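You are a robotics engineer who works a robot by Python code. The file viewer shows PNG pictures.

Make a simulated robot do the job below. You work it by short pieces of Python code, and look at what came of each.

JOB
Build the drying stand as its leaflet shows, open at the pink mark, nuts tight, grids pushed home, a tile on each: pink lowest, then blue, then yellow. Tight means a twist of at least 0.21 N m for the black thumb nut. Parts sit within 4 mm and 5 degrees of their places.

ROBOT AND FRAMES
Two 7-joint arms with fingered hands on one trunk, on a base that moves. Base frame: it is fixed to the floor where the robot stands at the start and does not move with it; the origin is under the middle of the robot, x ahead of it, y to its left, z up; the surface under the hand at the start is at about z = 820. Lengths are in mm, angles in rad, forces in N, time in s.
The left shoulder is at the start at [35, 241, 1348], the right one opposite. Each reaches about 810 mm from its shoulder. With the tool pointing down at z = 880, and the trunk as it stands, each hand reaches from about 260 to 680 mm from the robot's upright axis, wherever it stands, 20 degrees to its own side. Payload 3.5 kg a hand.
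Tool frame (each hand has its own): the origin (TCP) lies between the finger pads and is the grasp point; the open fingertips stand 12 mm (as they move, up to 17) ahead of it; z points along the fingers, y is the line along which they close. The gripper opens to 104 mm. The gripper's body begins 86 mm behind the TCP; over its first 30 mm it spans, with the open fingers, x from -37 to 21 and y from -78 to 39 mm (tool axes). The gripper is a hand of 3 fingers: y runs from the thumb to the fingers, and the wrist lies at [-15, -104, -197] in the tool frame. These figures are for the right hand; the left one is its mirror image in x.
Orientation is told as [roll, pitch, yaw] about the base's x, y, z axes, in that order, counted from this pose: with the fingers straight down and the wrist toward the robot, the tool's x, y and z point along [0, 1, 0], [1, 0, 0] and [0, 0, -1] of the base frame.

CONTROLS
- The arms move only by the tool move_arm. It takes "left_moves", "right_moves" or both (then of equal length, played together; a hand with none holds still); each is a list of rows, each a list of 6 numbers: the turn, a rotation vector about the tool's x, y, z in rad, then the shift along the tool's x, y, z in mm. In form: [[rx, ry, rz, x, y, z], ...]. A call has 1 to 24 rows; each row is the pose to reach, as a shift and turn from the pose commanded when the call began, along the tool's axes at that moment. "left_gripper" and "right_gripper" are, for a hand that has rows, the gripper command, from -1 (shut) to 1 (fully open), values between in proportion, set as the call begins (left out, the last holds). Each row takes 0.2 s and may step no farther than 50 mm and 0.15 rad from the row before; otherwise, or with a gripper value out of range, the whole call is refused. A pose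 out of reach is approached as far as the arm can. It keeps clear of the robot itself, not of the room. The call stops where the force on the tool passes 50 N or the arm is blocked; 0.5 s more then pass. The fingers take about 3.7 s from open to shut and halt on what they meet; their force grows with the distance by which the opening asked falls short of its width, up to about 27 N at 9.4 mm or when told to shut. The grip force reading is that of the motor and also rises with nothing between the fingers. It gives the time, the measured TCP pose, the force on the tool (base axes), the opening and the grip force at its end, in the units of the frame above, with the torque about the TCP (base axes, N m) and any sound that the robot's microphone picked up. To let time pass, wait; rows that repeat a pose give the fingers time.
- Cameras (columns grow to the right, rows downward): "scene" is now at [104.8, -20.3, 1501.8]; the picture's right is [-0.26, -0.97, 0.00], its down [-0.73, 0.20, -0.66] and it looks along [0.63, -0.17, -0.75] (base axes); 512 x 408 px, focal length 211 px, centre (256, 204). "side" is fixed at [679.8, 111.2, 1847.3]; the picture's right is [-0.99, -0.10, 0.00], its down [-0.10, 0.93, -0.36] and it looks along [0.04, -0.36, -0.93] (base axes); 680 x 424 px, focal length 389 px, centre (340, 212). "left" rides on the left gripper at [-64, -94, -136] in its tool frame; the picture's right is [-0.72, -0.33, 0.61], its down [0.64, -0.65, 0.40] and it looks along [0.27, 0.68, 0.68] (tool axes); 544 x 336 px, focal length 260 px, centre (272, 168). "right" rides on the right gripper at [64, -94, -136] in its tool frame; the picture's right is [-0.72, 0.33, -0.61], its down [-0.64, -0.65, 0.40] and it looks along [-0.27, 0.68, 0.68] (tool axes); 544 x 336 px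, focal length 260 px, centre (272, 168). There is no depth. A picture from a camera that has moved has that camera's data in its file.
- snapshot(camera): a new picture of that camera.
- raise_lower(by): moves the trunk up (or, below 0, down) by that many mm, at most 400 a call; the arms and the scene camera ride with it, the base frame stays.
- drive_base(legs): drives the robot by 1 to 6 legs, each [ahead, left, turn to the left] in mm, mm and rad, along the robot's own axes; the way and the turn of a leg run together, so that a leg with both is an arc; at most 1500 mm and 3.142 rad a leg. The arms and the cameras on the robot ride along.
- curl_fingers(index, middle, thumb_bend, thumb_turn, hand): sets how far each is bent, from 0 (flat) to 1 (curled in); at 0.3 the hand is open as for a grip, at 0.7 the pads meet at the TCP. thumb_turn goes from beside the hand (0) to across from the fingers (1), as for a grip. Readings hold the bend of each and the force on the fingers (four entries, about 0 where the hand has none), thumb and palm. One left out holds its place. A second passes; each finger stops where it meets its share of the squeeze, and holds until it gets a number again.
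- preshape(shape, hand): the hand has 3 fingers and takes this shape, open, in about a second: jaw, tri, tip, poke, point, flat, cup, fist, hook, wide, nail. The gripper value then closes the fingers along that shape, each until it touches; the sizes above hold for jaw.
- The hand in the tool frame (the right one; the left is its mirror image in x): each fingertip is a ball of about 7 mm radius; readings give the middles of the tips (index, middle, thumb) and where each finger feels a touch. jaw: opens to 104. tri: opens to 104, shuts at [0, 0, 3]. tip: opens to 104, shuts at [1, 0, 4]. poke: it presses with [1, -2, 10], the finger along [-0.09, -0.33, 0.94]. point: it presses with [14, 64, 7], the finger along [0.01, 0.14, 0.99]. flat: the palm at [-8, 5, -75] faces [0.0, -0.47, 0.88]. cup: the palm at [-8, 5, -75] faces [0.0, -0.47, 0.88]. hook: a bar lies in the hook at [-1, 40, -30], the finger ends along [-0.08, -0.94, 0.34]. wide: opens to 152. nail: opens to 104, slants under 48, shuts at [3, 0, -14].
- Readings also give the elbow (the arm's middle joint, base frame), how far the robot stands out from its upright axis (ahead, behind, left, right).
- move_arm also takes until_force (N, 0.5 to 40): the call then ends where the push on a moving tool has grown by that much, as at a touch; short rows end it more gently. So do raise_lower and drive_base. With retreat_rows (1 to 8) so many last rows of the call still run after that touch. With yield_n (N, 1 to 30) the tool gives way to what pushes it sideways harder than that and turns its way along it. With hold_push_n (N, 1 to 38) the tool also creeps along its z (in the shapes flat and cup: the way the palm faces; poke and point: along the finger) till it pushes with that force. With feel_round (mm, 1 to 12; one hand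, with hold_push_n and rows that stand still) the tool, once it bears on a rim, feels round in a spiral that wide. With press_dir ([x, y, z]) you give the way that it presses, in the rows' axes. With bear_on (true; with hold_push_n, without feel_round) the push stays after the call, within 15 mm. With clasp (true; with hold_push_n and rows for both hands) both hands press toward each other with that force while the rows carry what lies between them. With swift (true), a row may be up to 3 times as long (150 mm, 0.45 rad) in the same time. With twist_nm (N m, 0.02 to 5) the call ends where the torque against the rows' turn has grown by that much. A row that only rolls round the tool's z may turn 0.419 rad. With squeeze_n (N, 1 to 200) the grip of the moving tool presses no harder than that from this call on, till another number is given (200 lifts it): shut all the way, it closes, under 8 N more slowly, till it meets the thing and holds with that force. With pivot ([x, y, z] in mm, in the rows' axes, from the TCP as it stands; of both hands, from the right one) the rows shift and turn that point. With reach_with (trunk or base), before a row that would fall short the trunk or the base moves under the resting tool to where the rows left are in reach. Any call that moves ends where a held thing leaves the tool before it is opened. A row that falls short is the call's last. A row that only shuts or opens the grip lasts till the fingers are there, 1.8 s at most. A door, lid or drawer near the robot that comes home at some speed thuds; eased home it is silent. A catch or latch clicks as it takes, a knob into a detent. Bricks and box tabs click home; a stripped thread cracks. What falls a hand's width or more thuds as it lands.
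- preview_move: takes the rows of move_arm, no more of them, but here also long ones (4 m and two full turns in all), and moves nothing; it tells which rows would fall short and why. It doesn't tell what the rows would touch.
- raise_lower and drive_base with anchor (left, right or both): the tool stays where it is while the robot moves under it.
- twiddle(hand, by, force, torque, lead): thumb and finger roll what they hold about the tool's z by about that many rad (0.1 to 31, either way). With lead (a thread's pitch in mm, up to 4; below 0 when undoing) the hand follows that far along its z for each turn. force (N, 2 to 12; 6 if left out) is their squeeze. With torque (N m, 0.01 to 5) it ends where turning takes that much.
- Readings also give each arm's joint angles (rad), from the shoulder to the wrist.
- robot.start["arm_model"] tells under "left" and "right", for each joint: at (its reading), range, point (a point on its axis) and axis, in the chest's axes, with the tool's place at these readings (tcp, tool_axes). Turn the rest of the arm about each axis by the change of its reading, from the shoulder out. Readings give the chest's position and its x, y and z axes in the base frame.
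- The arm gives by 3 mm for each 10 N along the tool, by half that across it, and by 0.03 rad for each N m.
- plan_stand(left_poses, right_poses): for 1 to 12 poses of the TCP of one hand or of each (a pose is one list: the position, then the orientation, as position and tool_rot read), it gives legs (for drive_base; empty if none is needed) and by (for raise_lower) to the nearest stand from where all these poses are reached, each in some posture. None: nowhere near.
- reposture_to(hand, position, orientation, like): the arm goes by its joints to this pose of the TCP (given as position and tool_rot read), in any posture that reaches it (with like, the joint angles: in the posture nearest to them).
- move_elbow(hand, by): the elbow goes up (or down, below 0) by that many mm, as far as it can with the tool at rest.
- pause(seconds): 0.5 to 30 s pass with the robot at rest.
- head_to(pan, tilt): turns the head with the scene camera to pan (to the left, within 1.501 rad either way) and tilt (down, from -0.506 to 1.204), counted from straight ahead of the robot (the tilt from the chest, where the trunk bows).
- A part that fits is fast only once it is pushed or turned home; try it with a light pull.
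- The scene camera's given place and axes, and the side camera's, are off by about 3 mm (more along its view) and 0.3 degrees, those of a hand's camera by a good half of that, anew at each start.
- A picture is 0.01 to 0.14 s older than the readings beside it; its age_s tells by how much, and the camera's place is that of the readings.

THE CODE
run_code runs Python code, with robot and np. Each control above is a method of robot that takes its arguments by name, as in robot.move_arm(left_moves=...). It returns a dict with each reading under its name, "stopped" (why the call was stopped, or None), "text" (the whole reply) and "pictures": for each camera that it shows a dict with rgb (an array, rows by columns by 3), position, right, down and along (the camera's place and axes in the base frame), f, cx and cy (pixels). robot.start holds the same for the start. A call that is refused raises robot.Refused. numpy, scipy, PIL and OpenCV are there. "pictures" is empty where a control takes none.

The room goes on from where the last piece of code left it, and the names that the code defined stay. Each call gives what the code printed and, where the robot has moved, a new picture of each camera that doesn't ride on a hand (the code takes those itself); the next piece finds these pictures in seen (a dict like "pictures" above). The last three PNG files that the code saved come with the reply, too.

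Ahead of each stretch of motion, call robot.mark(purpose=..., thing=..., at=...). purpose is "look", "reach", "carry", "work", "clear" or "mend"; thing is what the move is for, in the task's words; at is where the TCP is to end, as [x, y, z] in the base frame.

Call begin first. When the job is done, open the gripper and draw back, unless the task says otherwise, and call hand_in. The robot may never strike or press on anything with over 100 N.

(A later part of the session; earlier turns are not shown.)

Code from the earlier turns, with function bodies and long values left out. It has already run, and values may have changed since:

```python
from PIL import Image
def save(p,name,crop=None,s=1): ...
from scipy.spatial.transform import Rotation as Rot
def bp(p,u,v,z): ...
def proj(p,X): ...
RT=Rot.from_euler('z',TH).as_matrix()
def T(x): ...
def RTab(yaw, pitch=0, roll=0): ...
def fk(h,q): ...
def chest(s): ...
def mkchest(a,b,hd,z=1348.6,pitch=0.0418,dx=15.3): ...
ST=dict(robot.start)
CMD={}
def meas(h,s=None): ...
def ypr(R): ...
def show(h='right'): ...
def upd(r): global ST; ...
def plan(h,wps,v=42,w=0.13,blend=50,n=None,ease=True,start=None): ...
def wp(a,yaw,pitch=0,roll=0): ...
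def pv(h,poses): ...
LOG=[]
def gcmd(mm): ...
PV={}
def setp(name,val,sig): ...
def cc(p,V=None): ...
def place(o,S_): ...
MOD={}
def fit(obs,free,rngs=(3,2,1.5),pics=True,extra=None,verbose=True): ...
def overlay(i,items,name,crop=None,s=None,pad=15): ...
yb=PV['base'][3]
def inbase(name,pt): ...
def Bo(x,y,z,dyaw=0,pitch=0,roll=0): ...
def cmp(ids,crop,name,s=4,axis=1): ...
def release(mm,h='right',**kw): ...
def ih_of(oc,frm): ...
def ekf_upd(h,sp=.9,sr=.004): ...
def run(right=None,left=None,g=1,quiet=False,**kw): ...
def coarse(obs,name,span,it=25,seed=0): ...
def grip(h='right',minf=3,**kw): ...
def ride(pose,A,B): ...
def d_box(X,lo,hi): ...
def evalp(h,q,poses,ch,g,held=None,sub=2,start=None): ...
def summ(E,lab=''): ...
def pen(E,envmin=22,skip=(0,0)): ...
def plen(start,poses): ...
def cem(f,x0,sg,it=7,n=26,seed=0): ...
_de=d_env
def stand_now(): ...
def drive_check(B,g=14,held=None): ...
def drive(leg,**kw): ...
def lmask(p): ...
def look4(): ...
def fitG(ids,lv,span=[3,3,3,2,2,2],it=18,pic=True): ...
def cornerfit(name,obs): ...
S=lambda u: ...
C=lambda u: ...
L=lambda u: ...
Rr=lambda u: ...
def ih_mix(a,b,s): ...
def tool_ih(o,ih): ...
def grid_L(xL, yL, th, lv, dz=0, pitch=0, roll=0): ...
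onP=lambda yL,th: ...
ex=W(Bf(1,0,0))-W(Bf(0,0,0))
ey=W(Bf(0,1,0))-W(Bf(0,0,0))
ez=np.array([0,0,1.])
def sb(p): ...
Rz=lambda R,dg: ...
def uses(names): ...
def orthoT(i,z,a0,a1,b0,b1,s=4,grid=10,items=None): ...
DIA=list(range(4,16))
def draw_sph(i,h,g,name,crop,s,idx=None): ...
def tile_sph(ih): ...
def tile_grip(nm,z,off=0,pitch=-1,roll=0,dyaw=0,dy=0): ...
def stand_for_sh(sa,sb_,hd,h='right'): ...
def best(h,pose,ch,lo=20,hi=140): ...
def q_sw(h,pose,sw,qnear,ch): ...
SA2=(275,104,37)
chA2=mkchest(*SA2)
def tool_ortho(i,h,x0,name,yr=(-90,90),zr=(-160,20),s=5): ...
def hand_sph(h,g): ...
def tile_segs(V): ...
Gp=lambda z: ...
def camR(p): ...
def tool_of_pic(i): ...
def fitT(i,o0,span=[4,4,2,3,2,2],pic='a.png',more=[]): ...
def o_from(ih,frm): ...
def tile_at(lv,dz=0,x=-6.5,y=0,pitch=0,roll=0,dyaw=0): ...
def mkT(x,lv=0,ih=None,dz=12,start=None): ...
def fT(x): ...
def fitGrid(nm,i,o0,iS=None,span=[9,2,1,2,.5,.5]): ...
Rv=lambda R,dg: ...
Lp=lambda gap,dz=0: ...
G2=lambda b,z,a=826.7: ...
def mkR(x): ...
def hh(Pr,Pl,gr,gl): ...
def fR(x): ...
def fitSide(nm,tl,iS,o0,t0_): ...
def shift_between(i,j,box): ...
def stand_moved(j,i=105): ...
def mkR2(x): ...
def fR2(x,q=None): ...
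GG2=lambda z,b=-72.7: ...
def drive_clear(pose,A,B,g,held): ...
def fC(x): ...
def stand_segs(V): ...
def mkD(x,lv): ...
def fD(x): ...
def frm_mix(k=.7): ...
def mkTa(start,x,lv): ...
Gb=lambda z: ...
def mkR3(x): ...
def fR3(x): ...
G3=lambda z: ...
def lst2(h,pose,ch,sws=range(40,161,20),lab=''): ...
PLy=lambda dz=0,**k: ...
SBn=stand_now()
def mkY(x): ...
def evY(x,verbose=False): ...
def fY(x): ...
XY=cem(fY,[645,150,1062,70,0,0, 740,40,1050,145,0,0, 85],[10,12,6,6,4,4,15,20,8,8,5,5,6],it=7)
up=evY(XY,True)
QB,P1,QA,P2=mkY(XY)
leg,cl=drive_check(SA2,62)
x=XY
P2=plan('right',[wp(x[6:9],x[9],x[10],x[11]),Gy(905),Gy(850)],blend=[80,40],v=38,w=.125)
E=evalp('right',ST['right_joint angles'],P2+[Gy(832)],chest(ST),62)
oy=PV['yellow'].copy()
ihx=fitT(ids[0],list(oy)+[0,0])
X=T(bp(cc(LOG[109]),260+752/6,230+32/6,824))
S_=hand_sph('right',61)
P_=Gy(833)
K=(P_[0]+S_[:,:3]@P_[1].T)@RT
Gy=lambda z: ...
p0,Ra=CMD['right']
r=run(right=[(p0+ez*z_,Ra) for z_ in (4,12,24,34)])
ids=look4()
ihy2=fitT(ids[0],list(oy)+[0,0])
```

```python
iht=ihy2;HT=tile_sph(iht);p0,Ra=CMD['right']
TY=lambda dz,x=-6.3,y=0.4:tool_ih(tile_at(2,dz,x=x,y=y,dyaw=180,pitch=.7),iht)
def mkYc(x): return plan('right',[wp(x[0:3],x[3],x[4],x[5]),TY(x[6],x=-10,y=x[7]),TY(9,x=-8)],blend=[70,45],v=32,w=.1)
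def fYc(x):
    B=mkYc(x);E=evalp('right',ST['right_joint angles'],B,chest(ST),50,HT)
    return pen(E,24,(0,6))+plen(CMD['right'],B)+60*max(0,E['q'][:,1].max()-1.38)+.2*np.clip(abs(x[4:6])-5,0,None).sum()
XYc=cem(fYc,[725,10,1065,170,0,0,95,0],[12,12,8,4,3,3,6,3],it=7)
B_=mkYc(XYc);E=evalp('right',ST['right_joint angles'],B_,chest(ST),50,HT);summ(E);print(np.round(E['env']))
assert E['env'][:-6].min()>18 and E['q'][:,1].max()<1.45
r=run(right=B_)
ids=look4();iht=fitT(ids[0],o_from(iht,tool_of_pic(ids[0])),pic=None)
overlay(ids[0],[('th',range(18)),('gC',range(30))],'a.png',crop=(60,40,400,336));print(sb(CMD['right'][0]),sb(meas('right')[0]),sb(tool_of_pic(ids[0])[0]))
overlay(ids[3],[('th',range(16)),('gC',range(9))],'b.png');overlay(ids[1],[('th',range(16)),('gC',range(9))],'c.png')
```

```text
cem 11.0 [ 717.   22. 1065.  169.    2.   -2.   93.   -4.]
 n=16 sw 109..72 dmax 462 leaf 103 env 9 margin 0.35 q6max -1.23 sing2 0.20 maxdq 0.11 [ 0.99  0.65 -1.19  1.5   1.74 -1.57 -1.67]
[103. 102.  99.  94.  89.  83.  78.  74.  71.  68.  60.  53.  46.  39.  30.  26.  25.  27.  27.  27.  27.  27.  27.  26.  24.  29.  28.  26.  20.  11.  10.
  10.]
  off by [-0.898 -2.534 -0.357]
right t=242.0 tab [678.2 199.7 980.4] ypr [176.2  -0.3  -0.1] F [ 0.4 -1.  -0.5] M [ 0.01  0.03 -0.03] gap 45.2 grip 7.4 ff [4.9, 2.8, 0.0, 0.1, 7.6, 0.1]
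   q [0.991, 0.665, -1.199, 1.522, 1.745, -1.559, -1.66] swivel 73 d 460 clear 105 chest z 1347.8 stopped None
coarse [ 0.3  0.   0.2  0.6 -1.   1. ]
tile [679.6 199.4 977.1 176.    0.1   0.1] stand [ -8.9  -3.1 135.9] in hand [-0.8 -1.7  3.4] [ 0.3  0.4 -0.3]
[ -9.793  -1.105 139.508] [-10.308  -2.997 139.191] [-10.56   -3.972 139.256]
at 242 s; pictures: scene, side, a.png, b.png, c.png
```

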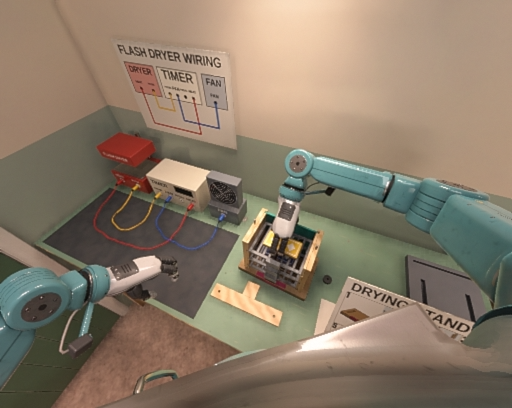

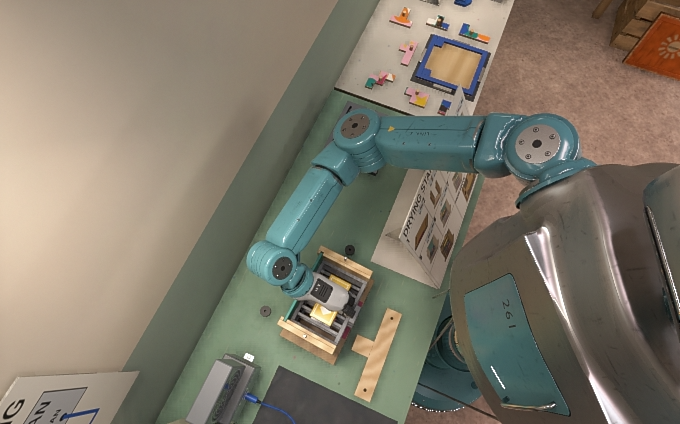

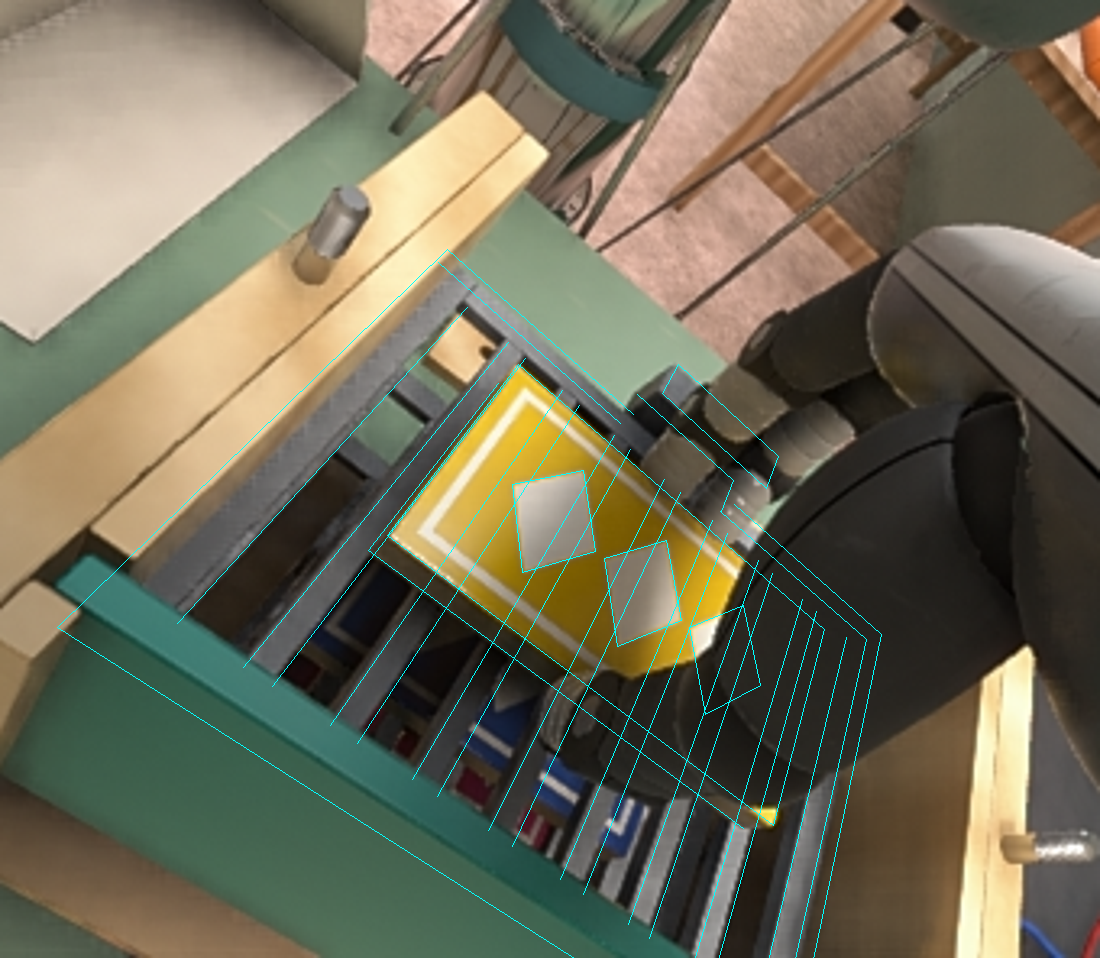

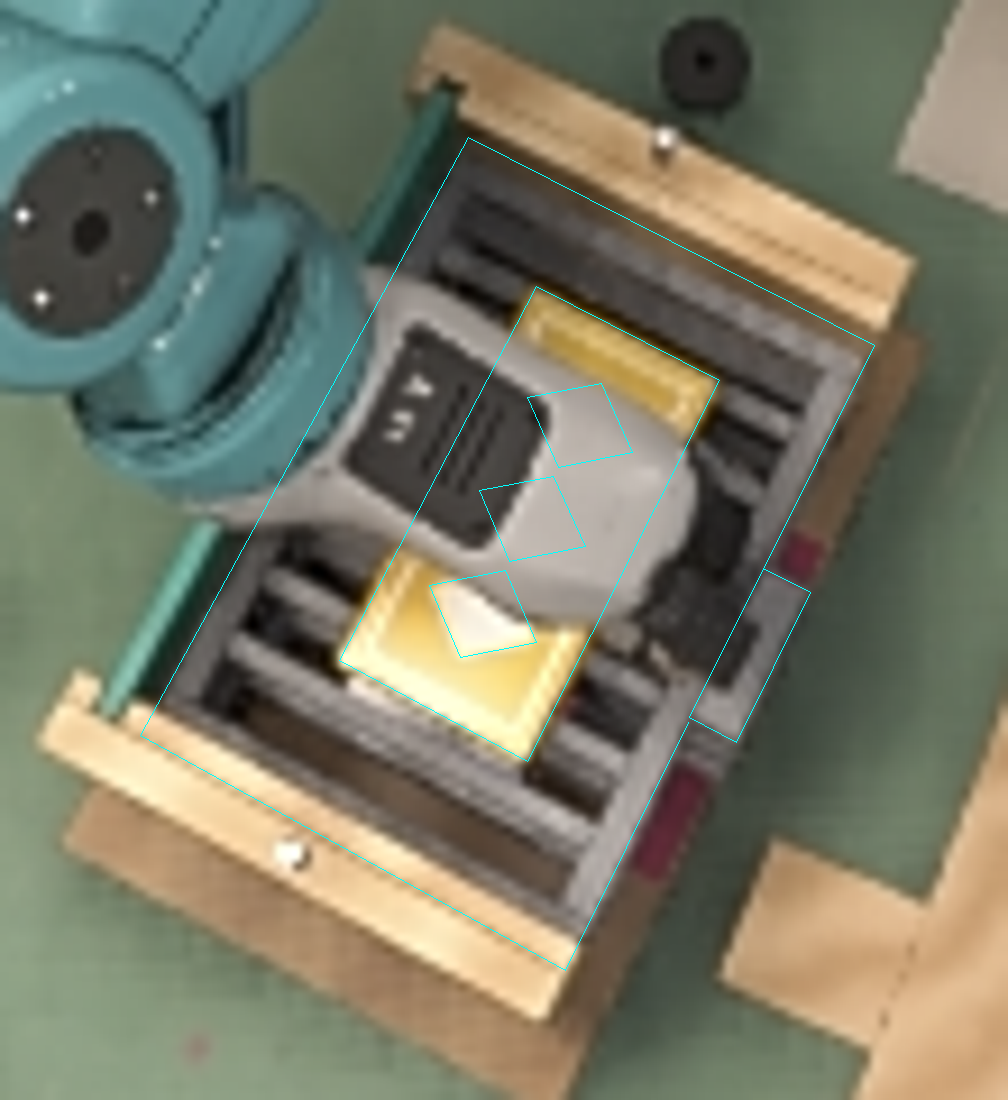

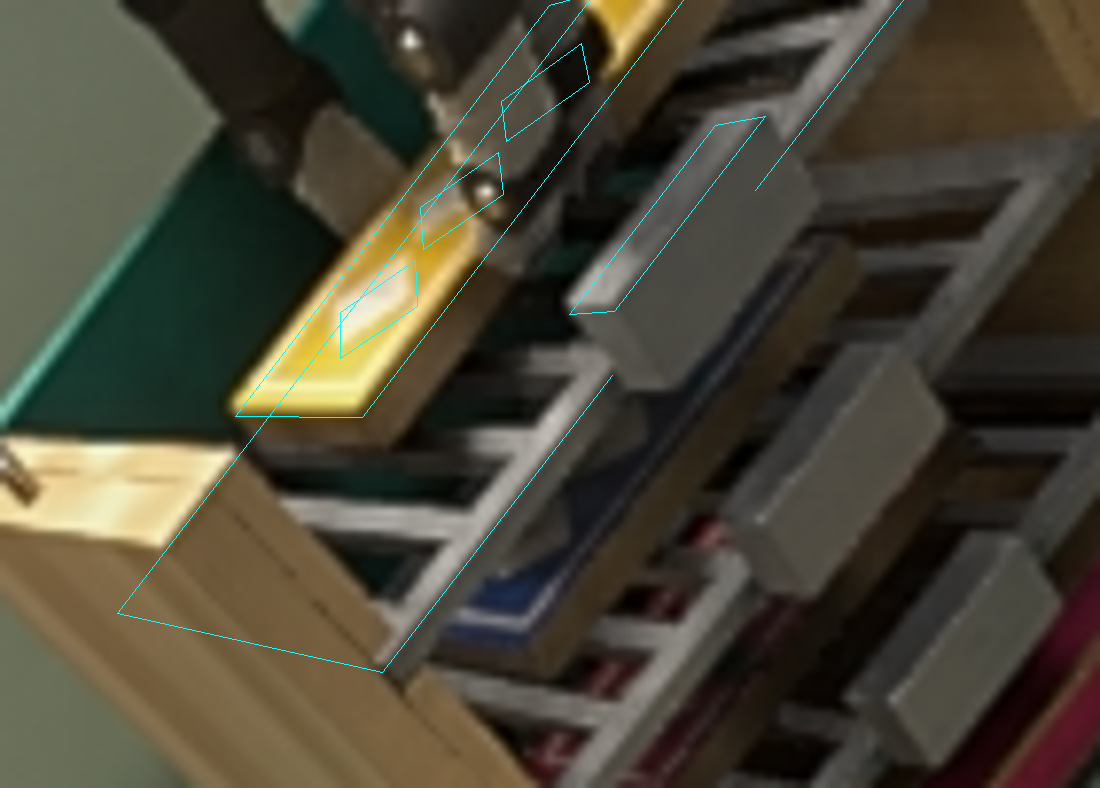

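```python
p0,Ra=CMD['right'];idsY=ids
r=run(right=[(p0+ex*1.3+ey*1.5-ez*2.2,Ra)]+[(p0+ex*2.3+ey*2.6-ez*z_,Ra) for z_ in (5,7.2,8.8)],g=0,until_force=2)
ids=look4();iht=fitT(ids[0],o_from(iht,tool_of_pic(ids[0])),pic=None,span=None)
setp('yellow',PV['th'][:4],[5,5,2,3]);fit([(ids[0],'yellow',[1,2,16]+DIA),(ids[3],'yellow',[1,3,12,15]),(ids[0],'gC',[15,26,27,28,29]),(ids[0],'sRf',[0,1,2])],['yellow'],rngs=(2,1.2,1))
print(inbase('yellow',[0,0,0]),PV['yellow'][3]-180-yb)
```

```text
off by [0.046 2.201 0.793]
right t=243.4 tab [681.4 206.1 972.7] ypr [176.2  -0.2  -0.1] F [-0.2  0.6 -0.7] M [-0.04 -0.02  0.01] gap 44.5 grip 8.2 ff [4.5, 2.8, 0.0, 0.0, 7.3, 0.0]
   q [0.99, 0.639, -1.204, 1.473, 1.735, -1.557, -1.686] swivel 73 d 469 clear 102 chest z 1347.8 stopped None
tile [683.9 205.1 969.4 176.    0.1  -0.1] stand [ -5.1   2.9 128.1] in hand [-1.1 -1.6  3.7] [-0.   0.2 -0.2]
yellow [683.82, 205.92, 969.25, 176.11] +-[0.33, 0.13, 0.34, 0.18]
pic291 [0.3885, 0.3811, 0.5051, -0.0006, 0.0008, 0.0] 
rms [(291, 'yellow', 0.12), (294, 'yellow', 0.26), (291, 'gC', 0.29), (291, 'sRf', 0.14)]
[ -5.206   3.657 128.019] 0.3688873912242201
at 243 s; pictures: scene, side
```

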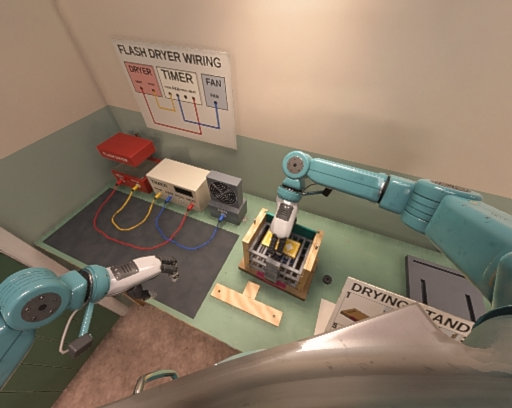

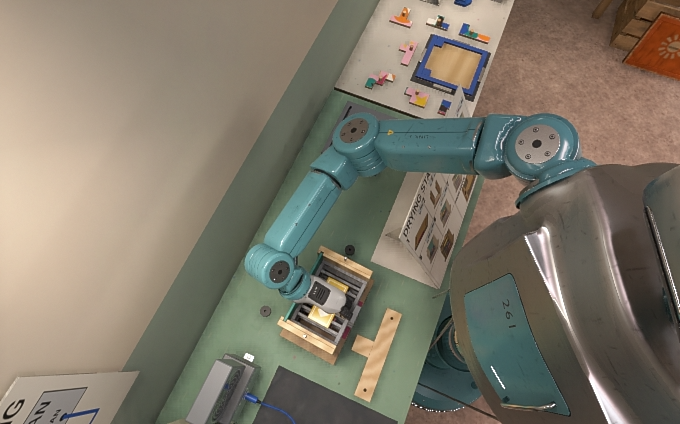

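```python
p0,Ra=CMD['right']
r=run(right=[(p0+(-ex*1-ey*2.6)*k-ez*z_,Ra) for k,z_ in ((.45,.1),(.85,.4),(1,1.0))],g=0)
ids=look4();iht=fitT(ids[0],o_from(iht,tool_of_pic(ids[0])),pic=None,span=None)
setp('yellow',PV['th'][:4],[5,5,2,3]);fit([(ids[0],'yellow',[1,2,16]+DIA),(ids[3],'yellow',[1,3,12,15]),(ids[0],'gC',[15,26,27,28,29]),(ids[0],'sRf',[0,1,2])],['yellow'],rngs=(2,1.2,1),verbose=False)
e=inbase('yellow',[0,0,0]);print(e,PV['yellow'][3]-180-yb)
if np.hypot(e[0]+6.3,e[1]-.3)<2:
    robot.mark(purpose='clear',thing='yellow tile',at=(p0+ez*70).tolist())
    release(57)
    ids=look4();fit([(ids[0],'yellow',[1,2,16]+DIA),(ids[3],'yellow',[1,3,12,15]),(ids[0],'gC',[15,26,27,28,29]),(ids[0],'sRf',[0,1,2])],['yellow'],rngs=(3,2,1.2,1),verbose=False);print(inbase('yellow',[0,0,0]),PV['yellow'][3]-180-yb)
overlay(ids[0],[('yellow',range(18)),('gC',range(30))],'a.png',crop=(60,40,400,336))
```

```text
right t=244.1 tab [680.6 202.3 971.2] ypr [176.2  -0.2  -0.1] F [-0.2 -0.1  0.4] M [-0.03 -0.01 -0.04] gap 44.5 grip 7.7 ff [4.6, 2.8, 0.1, 0.1, 7.6, 0.0]
   q [0.984, 0.648, -1.204, 1.484, 1.733, -1.553, -1.686] swivel 73 d 467 clear 101 chest z 1347.8 stopped None
tile [682.1 202.5 967.5 176.1   0.3  -0.1] stand [ -6.7   0.1 126.3] in hand [-1.1 -1.7  3.6] [ 0.   0.4 -0.1]
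[ -6.679   0.752 126.54 ] 0.40051332455625754
right t=245.4 tab [680.6 202.3 971.2] ypr [176.2  -0.2  -0.1] F [-0.1  0.6 -0.2] M [-0.   -0.02 -0.01] gap 56.6 grip 0.1 ff [0.0, 0.0, 0.1, 0.1, 0.1, 0.0]
   q [0.984, 0.648, -1.204, 1.484, 1.733, -1.553, -1.684] swivel 73 d 467 clear 101 chest z 1347.8 stopped None
[ -6.619   0.565 126.291] 0.32215187949059043
at 245 s; pictures: scene, side, a.png
```

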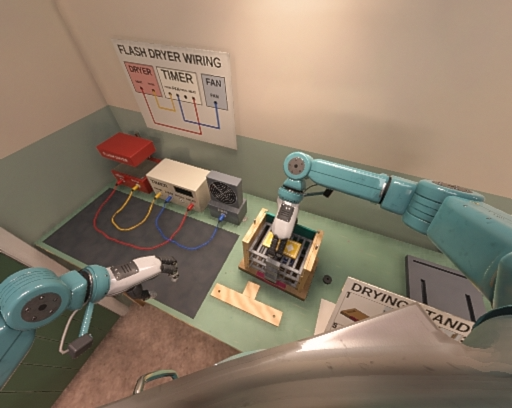

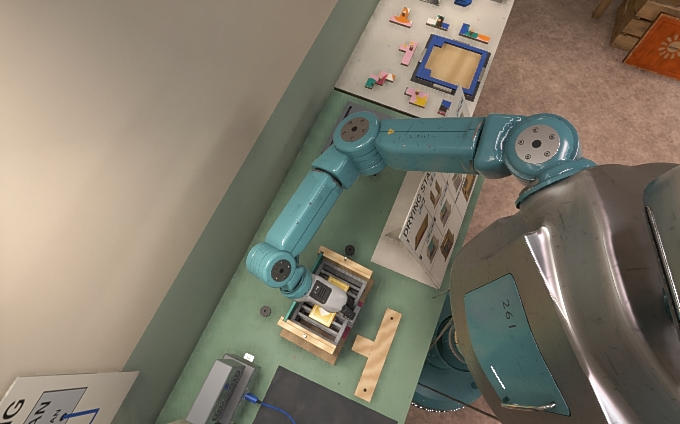

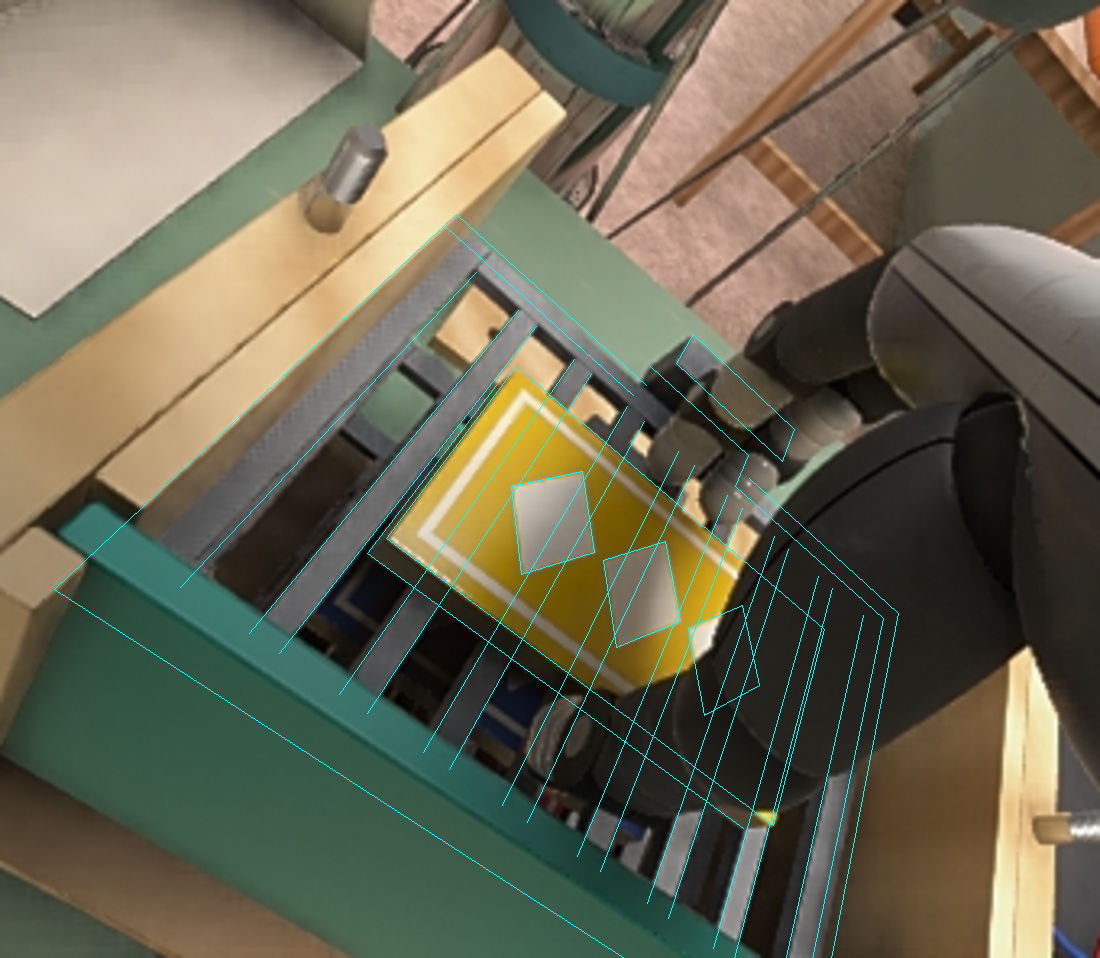

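```python
idsY=ids
def circ(c,r,n=12,ph=0):
    a=np.linspace(0,2*np.pi,n+1)+ph;X=np.array(c,float)+r*np.stack([np.cos(a),np.sin(a),0*a],1);return [X[j:j+2].tolist() for j in range(n)]
setp('stud',[3,20],[1,3]);setp('stL',[0,0],[1,1]);setp('stR',[0,0],[1,1])
def stud_segs(V,side,i):
    o=V['s%sf'%side];c=place(o,[[V['st'+side][0],V['st'+side][1],0]])[0];r_,H_=V['stud'];v=c-LOG[i]['position'];u=np.cross(v,ez);u/=np.linalg.norm(u)
    return np.array([[c+u*r_*s_+ez*3,c+u*r_*s_+ez*(H_-3)] for s_ in (1,-1)]+circ(c+ez*H_,r_-.6)+circ(c,r_))
ims=[]
for i in (idsY[0],287,259,idsY[1],idsY[3]):
    for sd in 'LR':
        Sg=stud_segs(PV,sd,i);u=proj(cc(LOG[i]),Sg.reshape(-1,3));c=u.mean(0);h_=int(max(np.ptp(u[:,0]),np.ptp(u[:,1]))/2+6)
        try: overlay(i,[Sg],'t.png',crop=(int(c[0]-h_),int(c[1]-h_),int(c[0]+h_),int(c[1]+h_)),s=270/(2*h_));ims.append(Image.open('t.png').copy())
        except Exception as e: print(i,sd,e)
M_=Image.new('RGB',(4*272,3*272))
for k,im in enumerate(ims): M_.paste(im,((k%4)*272,(k//4)*272))
M_.save('a.png')
ims=[orthoT(i,828.3,492,532,b0-20,b0+20,s=12,grid=5) for i,b0 in ((106,282),(176,102),(114,282),(180,102))]
M_=Image.new('RGB',(960,960))
for k,im in enumerate(ims): M_.paste(im,((k%2)*480,(k//2)*480))
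M_.save('b.png')
```

```text
at 245 s; pictures: t.png, a.png, b.png
```

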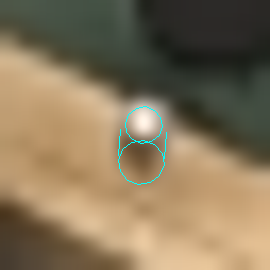

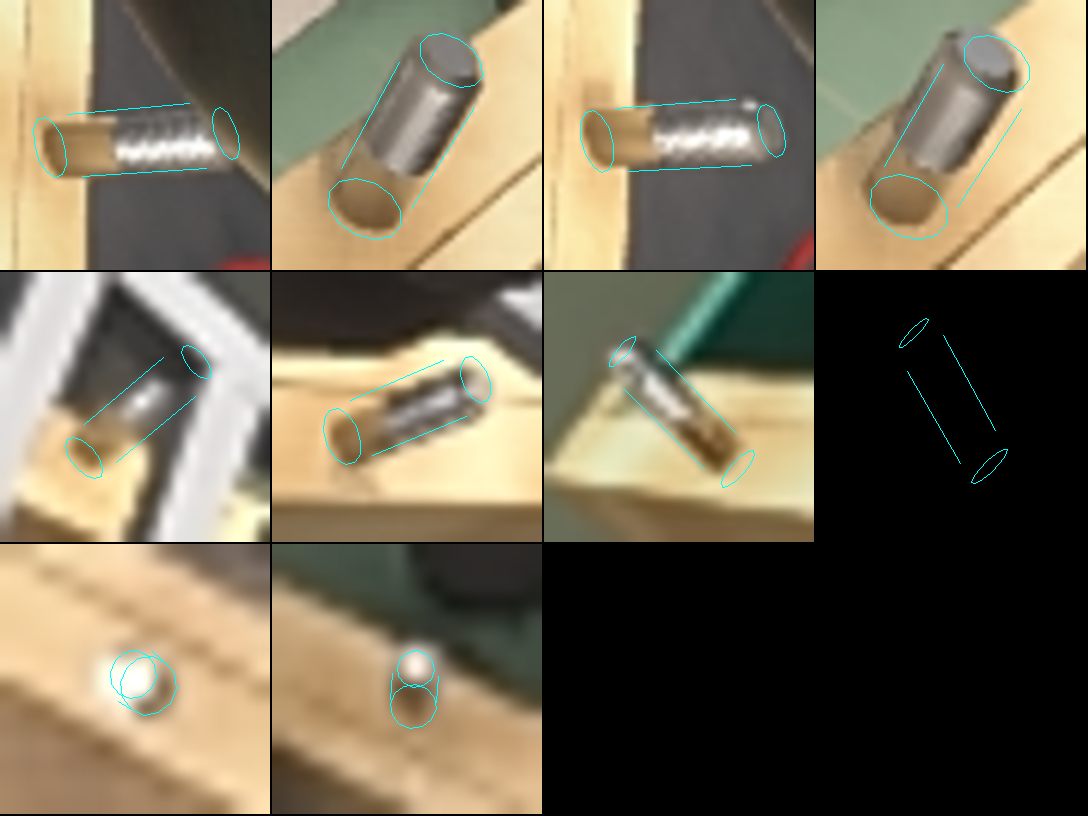

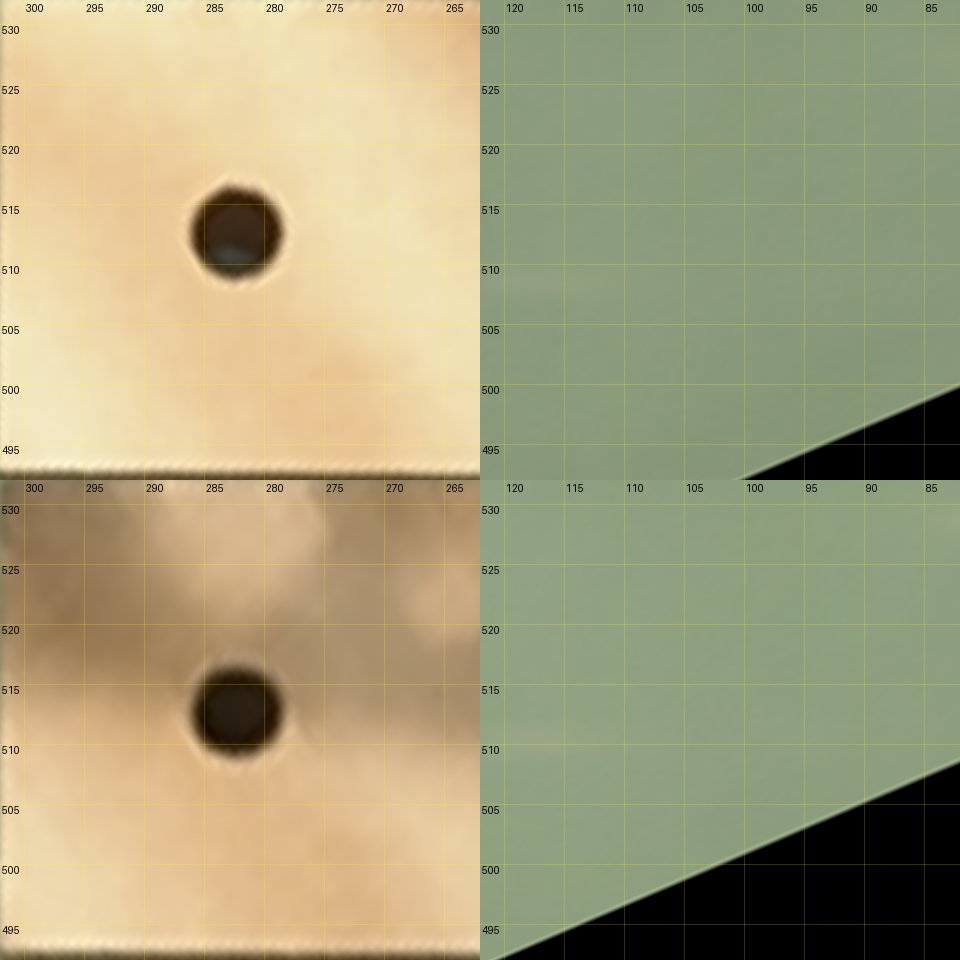

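```python
def bar_segs(V):
    d_,w_,l_,s_=20,110,65,20
    pts=[[-d_,-w_],[-d_,w_],[d_,w_],[d_,s_],[l_,s_],[l_,-s_],[d_,-s_],[d_,-w_],[-d_,-w_]]
    top=[[a+[0],b+[0]] for a,b in zip(pts[:-1],pts[1:])]   #0 front,1 left end,2 rear left,3 stub left,4 stub end,5 stub right,6 rear right,7 right end
    return top+[[[-d_,-w_,-8],[-d_,w_,-8]],[[-d_,-w_,-8],[d_,-w_,-8]]]+circ([0,-90,0],4,6)+circ([0,90,0],4,6)  #8 front bottom,9 right bottom,10-15 right hole,16-21 left hole
MOD['bh']=lambda V:place(V['bh'],bar_segs(V))
ob_=PV['bar'];Gbar=lambda z,dx=0:(place([ob_[0],ob_[1],z,ob_[3]],[[22.5+dx,-1.5,0]])[0],RTab(ob_[3],-.3,0))
ihb=ih_of(ob_,Gbar(832.3))
def bar_at(dz=0,x=.8,y=0,dyaw=0,pitch=0,roll=0): return Bo(x,y,160.5+8+dz,dyaw,pitch,roll)
def bar_sph(ih):
    pts=[(x_,y_,-4) for x_ in (-16,16) for y_ in np.linspace(-106,106,11)]+[(x_,y_,-4) for x_ in (40,61) for y_ in (-16,16)]
    return np.concatenate([ih[0]+np.array(pts,float)@ih[1].T,np.full((len(pts),1),6.)],1)
HB=bar_sph(ihb)
_de0=_de
def d_env(Xw,solid=True):
    X=Xw@RT;B=(X-PV['base'][:3])@Rot.from_euler('z',np.radians(PV['base'][3])).as_matrix()
    return np.min([_de0(Xw),951-X[:,0],d_box(B,[-63,-80,0],[52,80,127]),d_box(B,[-76.5,-20,15],[-62,20,131])],0)
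PL1=plan('left',[Gbar(900,-25),Gbar(850,-3)],blend=50)
PL2=plan('left',[Gbar(832)],start=PL1[-1])
PL3=plan('left',[Gbar(860,-8),Gbar(1060,-12),tool_ih(bar_at(50),ihb),tool_ih(bar_at(0),ihb)],start=PL2[-1],blend=[10,50,20])
E=evalp('left',ST['left_joint angles'],PL1+PL2+PL3,chest(ST),90);summ(E);print(np.round(E['q'],2),np.round(E['env']))
pv('left',PL1+PL2+PL3)
for i in (idsY[3],):
    for nm,u in (('nutR',(260+540/6,230+118/6)),('nutL',(260+30/6,230+485/6))): print(nm,T(bp(cc(LOG[i]),*u,834)))
```

```text
n=23 sw 44..28 dmax 479 leaf 136 env 6 margin 0.12 q6max -0.96 sing2 0.91 maxdq 0.22 [ 0.71 -0.27 -1.05  1.41  0.2  -1.35  0.44]
[[ 0.03  0.66 -0.41  2.29  0.84 -1.16 -0.27]
 [ 0.01  0.55 -0.5   2.31  0.62 -1.2  -0.17]
 [-0.03  0.43 -0.6   2.3   0.41 -1.24 -0.1 ]
 [-0.07  0.32 -0.69  2.26  0.21 -1.25 -0.03]
 [-0.11  0.2  -0.77  2.2   0.03 -1.25  0.02]
 [-0.15  0.1  -0.84  2.11 -0.14 -1.23  0.09]
 [-0.18  0.   -0.89  1.97 -0.28 -1.18  0.16]
 [-0.16 -0.04 -0.89  1.81 -0.31 -1.07  0.21]
 [-0.14 -0.05 -0.88  1.75 -0.31 -1.03  0.22]
 [-0.13 -0.05 -0.88  1.71 -0.31 -1.    0.23]
 [-0.13 -0.06 -0.88  1.67 -0.31 -0.96  0.23]
 [-0.15 -0.04 -0.88  1.77 -0.31 -1.04  0.22]
 [-0.16 -0.05 -0.9   1.91 -0.31 -1.18  0.18]
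 [-0.15 -0.08 -0.92  2.03 -0.32 -1.32  0.14]
 [-0.14 -0.13 -0.93  2.13 -0.33 -1.46  0.1 ]
 [-0.11 -0.2  -0.95  2.21 -0.36 -1.61  0.07]
 [-0.01 -0.28 -0.96  2.21 -0.35 -1.74  0.05]
 [ 0.21 -0.28 -0.95  2.08 -0.2  -1.77  0.18]
 [ 0.38 -0.28 -0.95  1.92 -0.07 -1.72  0.28]
 [ 0.56 -0.28 -0.96  1.74  0.07 -1.64  0.36]
 [ 0.74 -0.28 -1.01  1.55  0.22 -1.52  0.45]
 [ 0.72 -0.28 -1.04  1.43  0.21 -1.39  0.44]
 [ 0.71 -0.27 -1.05  1.41  0.2  -1.35  0.44]] [148. 141. 128. 116. 104.  93.  84.  78.  72.  65.  55.  45.  38.  31.  23.  15.  13.  10.   9.   8.   8.   7.  10.  13.  14.  16.  16.  16.  19.  23.  33.
  46.  57.  69.  68.  72.  73.  71.  69.  58.  52.  52.  36.  22.  17.  13.]
23 rows: left hand would fall short: row 6, 7, 13, 14, 15, 16, 17, 18, 19, 21, 22, 23 (row 6: the arm would meet the robot's body; short by 33.0 mm and 0.052 rad; another posture of the arm reaches the last pose; with reach_with the robot looks for a place from which the rows are in reach)
nutR [696.72   40.906 834.   ]
nutL [832.591 273.106 834.   ]
at 245 s; pictures: scene, side
```

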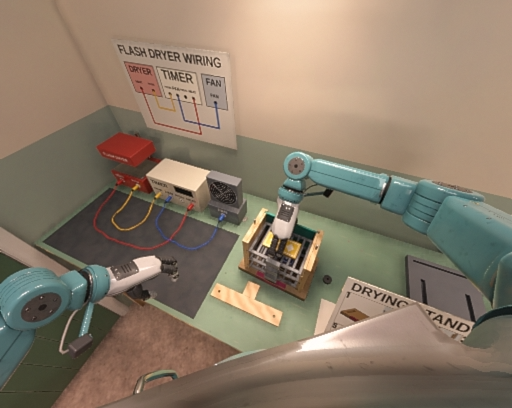

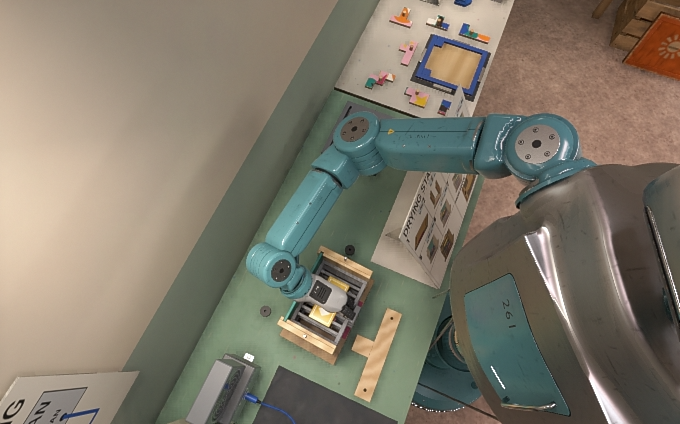

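```python
now=stand_now()
NR=np.array([697,40.5]);NL=np.array([832.6,273.1])
for C_ in [(235,30,35),(230,50,28),(215,60,25),(200,50,30),(240,40,22),(210,20,28)]:
    st=ride(CMD['left'],now,C_)
    Pq=plan('left',[Gbar(900,-25),Gbar(850,-3)],blend=50,start=st)+PL2+PL3
    ch=mkchest(*C_);print(C_,'Rsh',np.round(T(fk('right',np.zeros(7))[2][1]@ch[1].T+ch[0])))
    E=evalp('left',ST['left_joint angles'],Pq,ch,90,start=st);summ(E,'  L')
    pv('left',[ride(p,C_,now) for p in Pq[:-3]])
    print('   nutR',[ (yw,)+tuple(np.round(b[0][1:],2))+(round(b[1]),) if b else None for yw in (110,140,170) for b in [best('right',wp([*NR,834],yw),ch)]])
```

```text
(235, 30, 35) Rsh [ 402. -147. 1348.]
  L n=22 sw 43..17 dmax 501 leaf 136 env 6 margin 0.12 q6max -0.97 sing2 0.92 maxdq 0.22 [ 0.71 -0.28 -0.74  1.27  0.18 -1.29  0.15]
19 rows: every row is in reach
   nutR [(110, np.float64(115.0), np.float64(0.56), np.float64(72.08), 478), (140, np.float64(110.0), np.float64(0.59), np.float64(83.44), 515), (170, np.float64(115.0), np.float64(0.58), np.float64(84.43), 543)]
(230, 50, 28) Rsh [ 374. -146. 1348.]
  L n=21 sw 43..9 dmax 483 leaf 136 env 6 margin 0.12 q6max -0.98 sing2 0.93 maxdq 0.27 [ 0.62 -0.27 -0.61  1.39  0.05 -1.35  0.14]
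18 rows: every row is in reach
   nutR [(110, np.float64(115.0), np.float64(0.47), np.float64(58.97), 498), (140, np.float64(110.0), np.float64(0.54), np.float64(66.38), 536), (170, np.float64(120.0), np.float64(0.47), np.float64(65.11), 563)]
(215, 60, 25) Rsh [ 349. -143. 1348.]
  L n=21 sw 43..8 dmax 487 leaf 136 env 6 margin 0.12 q6max -0.98 sing2 0.93 maxdq 0.27 [ 0.63 -0.27 -0.58  1.36  0.03 -1.35  0.16]
18 rows: every row is in reach
   nutR [(110, np.float64(115.0), np.float64(0.4), np.float64(46.26), 517), (140, np.float64(115.0), np.float64(0.41), np.float64(53.81), 555), (170, np.float64(130.0), np.float64(0.27), np.float64(32.03), 582)]
(200, 50, 30) Rsh [ 351. -141. 1348.]
  L n=22 sw 43..19 dmax 519 leaf 136 env 6 margin 0.12 q6max -0.97 sing2 0.93 maxdq 0.24 [ 0.79 -0.28 -0.73  1.14  0.18 -1.23  0.22]
19 rows: every row is in reach
   nutR [(110, np.float64(115.0), np.float64(0.4), np.float64(47.43), 515), (140, np.float64(115.0), np.float64(0.41), np.float64(55.95), 553), (170, np.float64(125.0), np.float64(0.37), np.float64(40.4), 580)]
(240, 40, 22) Rsh [ 363. -170. 1348.]
  L n=22 sw 44..1 dmax 450 leaf 136 env 6 margin 0.14 q6max -0.98 sing2 0.90 maxdq 0.21 [ 0.49 -0.24 -0.46  1.58 -0.03 -1.43  0.05]
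19 rows: every row is in reach
   nutR [(110, np.float64(115.0), np.float64(0.42), np.float64(54.59), 511), (140, np.float64(110.0), np.float64(0.5), np.float64(57.32), 551), (170, np.float64(125.0), np.float64(0.34), np.float64(40.76), 580)]
(210, 20, 28) Rsh [ 354. -176. 1348.]
  L n=21 sw 43..7 dmax 499 leaf 136 env 6 margin 0.12 q6max -0.97 sing2 0.93 maxdq 0.24 [ 0.68 -0.28 -0.52  1.28  0.08 -1.31  0.05]
18 rows: every row is in reach
   nutR [(110, np.float64(115.0), np.float64(0.38), np.float64(50.52), 519), (140, np.float64(110.0), np.float64(0.47), np.float64(50.21), 560), None]
at 245 s; pictures: scene, side
```

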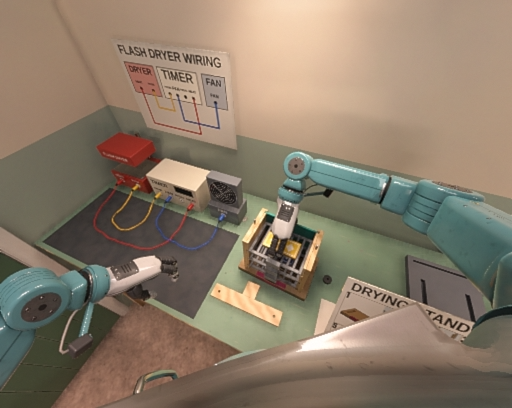

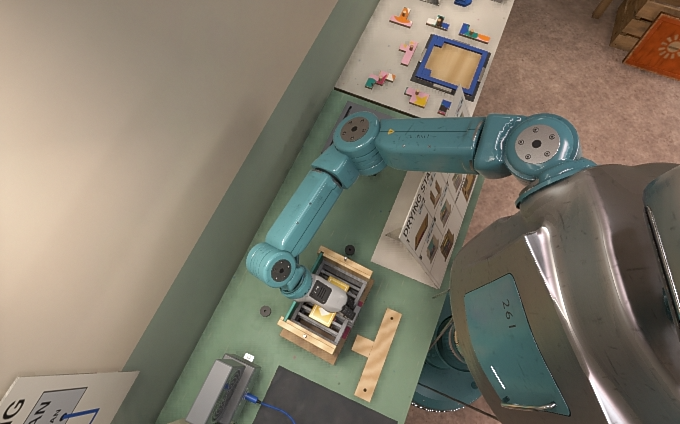

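```python
SC=(235,40,29);p0,Ra=CMD['right']
QC=wp([722,45,1062],140);QA=ride(QC,SC,now);print(T(QA[0]),ypr(QA[1]))
P1=[(p0+ez*4,Ra)]+plan('right',[(p0+ez*88-ex*3,Ra),QA],blend=40,v=36,w=.11,start=(p0+ez*4,Ra))
E=evalp('right',ST['right_joint angles'],P1,chest(ST),57);summ(E);print(np.round(E['env']),drive_clear(QA,now,SC,57,None))
robot.mark(purpose='clear',thing='yellow tile',at=QC[0].tolist())
r=run(right=P1)
leg,cl=drive_check(SC,57);assert cl>18
robot.mark(purpose='reach',thing='top bar',at=Gbar(832)[0].tolist())
drive(leg)
ids=look4()
setp('yellow',tile_at(2)[:4],[5,5,.3,3]);fit([(ids[3],'yellow',DIA)],['yellow'],rngs=(2,1.2,1),verbose=False);print(inbase('yellow',[0,0,0]),PV['yellow'][3]-yb)
overlay(ids[3],[('yellow',range(16)),('gC',range(9)),'std','bar'],'b.png',pad=25)
save(LOG[ids[0]],'a.png',s=2)
```

```text
[ 758.707  184.947 1062.   ] [148.819   0.      0.   ]
 n=9 sw 72..72 dmax 464 leaf 102 env -6 margin 0.37 q6max -1.51 sing2 0.72 maxdq 0.07 [ 1.08  0.85 -1.06  1.52  1.85 -1.51 -1.37]
[-6. -4.  5.  7. 18. 26. 35. 47. 48. 50. 50. 51. 53. 56. 55. 50. 48. 46.] 31.399277630485066
  off by [ 2.506  1.197 -1.418]
right t=247.6 tab [ 761.2  186.1 1060.6] ypr [148.9   0.1   0.1] F [-0.2 -0.5 -0.6] M [-0.   -0.02  0.  ] gap 57.1 grip 0.0 ff [0.0, 0.1, 0.1, 0.0, 0.0, 0.0]
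   q [1.08, 0.836, -1.058, 1.497, 1.848, -1.513, -1.377] swivel 72 d 464 clear 144 chest z 1349.3 stopped None
drive [278.1 104.   37.8] -> (235, 40, 29) [-71.33 -29.75  -0.15] {'right': 31, 'left': 124, 'arm': 102}
stand [233.7  39.7  28.9] None
right t=249.2 tab [ 723.9   45.5 1060.2] ypr [140.1   0.1   0. ] F [-0.9  0.  -0.2] M [-0.02  0.06  0.  ] gap 57.1 grip 0.0 ff [0.0, 0.0, 0.0, 0.1, 0.0, 0.1]
   q [1.079, 0.836, -1.058, 1.497, 1.848, -1.513, -1.379] swivel 72 d 464 clear 101 chest z 1349.3 stopped None
[ -6.367   0.054 127.03 ] 0.39971494986817424
at 249 s; pictures: scene, side, b.png, a.png
```

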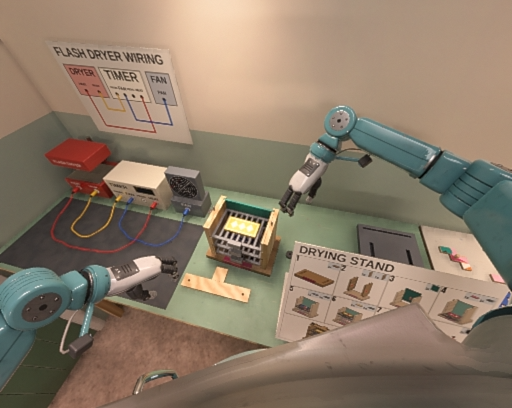

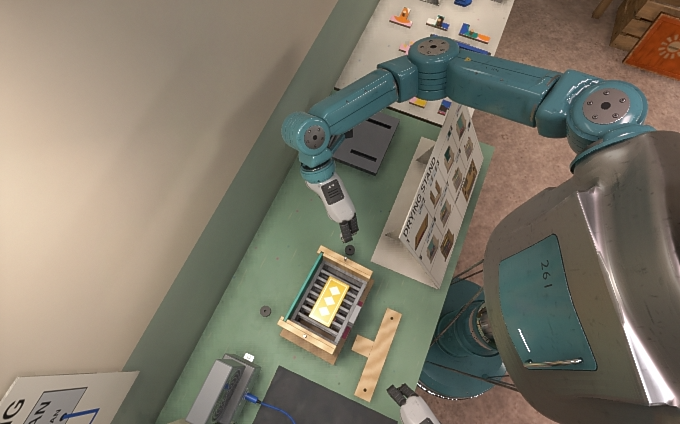

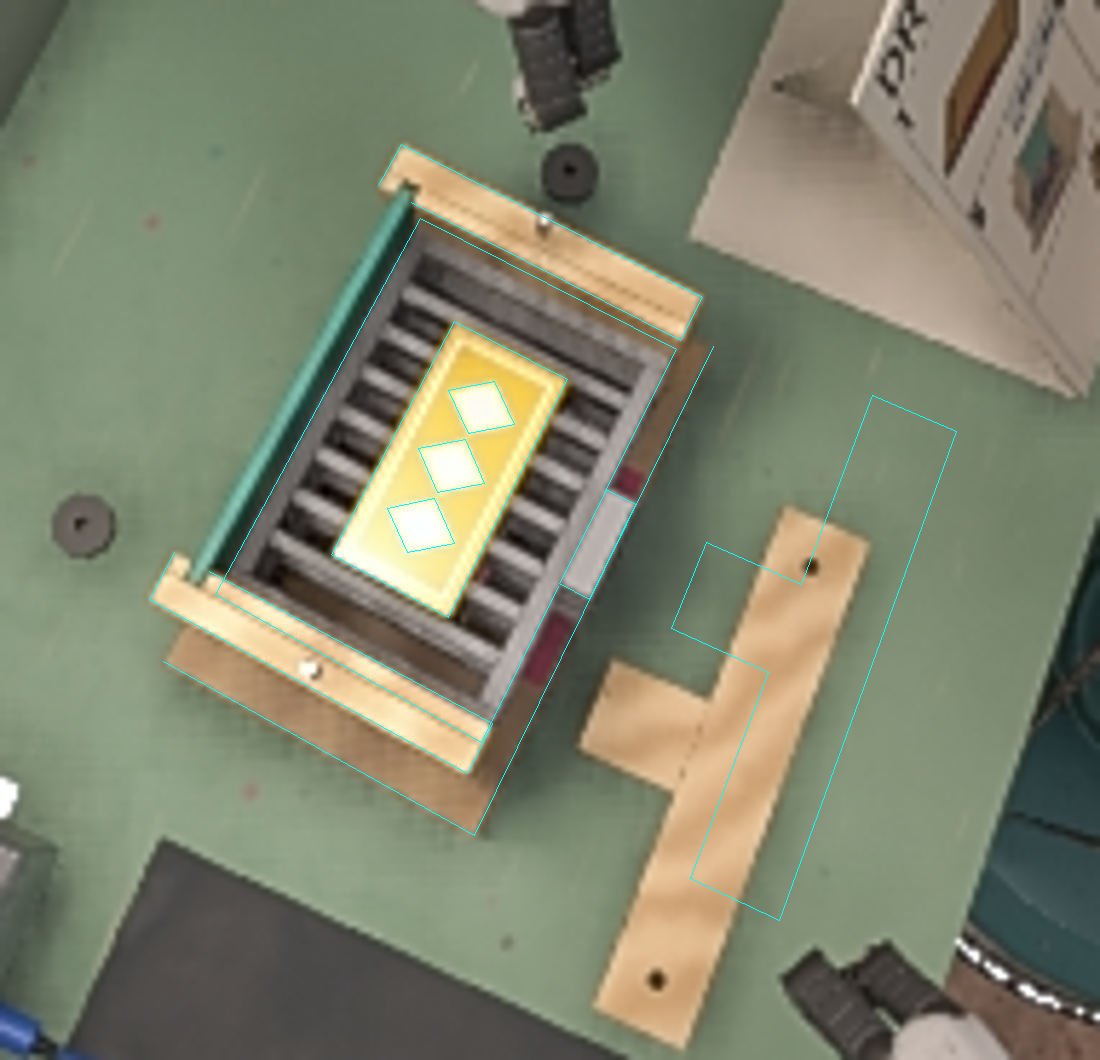

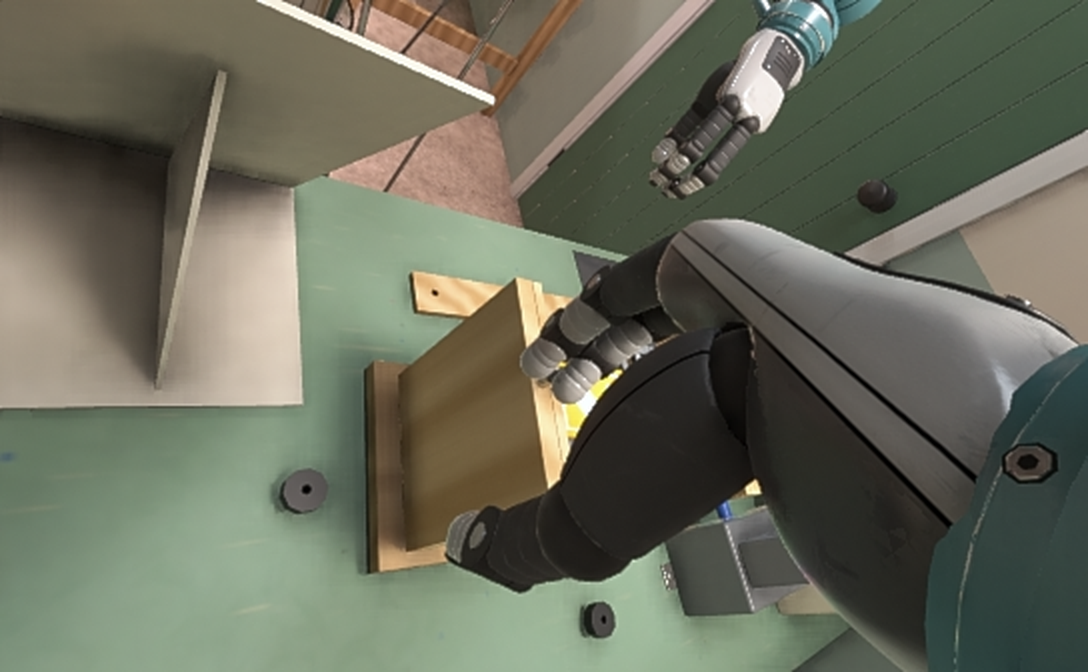

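```python
BAR0=PV['bar'].copy()
setp('bar',[527,250,828.3,-1],[20,20,.5,5]);ob=[(ids[3],'bar',None),(ids[2],'bar',[0,1,2,4,6,7])]
LOG[ids[3]]['mask']=None
coarse(ob,'bar',[10,12,.1,5],it=20);fit(ob+[(ids[1],'bar',[0,7])],['bar'],rngs=(2,1.5,1))
overlay(ids[3],['bar'],'a.png');overlay(ids[1],['bar'],'b.png')
sides=[p['id'] for p in LOG if p['cam']=='side' and 160<p['id']<190];print([(i,LOG[i]['st']['time']) for i in sides])
cmp([174,178,ids[3]],(230,90,480,420),'c.png',s=1.6)
```

```text
coarse [4.3 3.3 0.1 0.7]
bar [531.04, 253.09, 828.39, -0.2] +-[0.24, 0.25, 0.45, 0.15]
pic304 [0.0901, 0.1052, -0.0321, -0.0003, 0.0003, 0.0] 
pic305 [-0.0099, 0.0566, -0.0419, -0.0004, -0.0001, -0.0] 
rms [(306, 'bar', 0.05), (305, 'bar', 0.08), (304, 'bar', 0.04)]
[(162, 131.3), (166, 132.7), (170, 134.3), (174, 136.8), (178, 140.5), (182, 142.7), (186, 145.8)]
at 249 s; pictures: a.png, b.png, c.png
```

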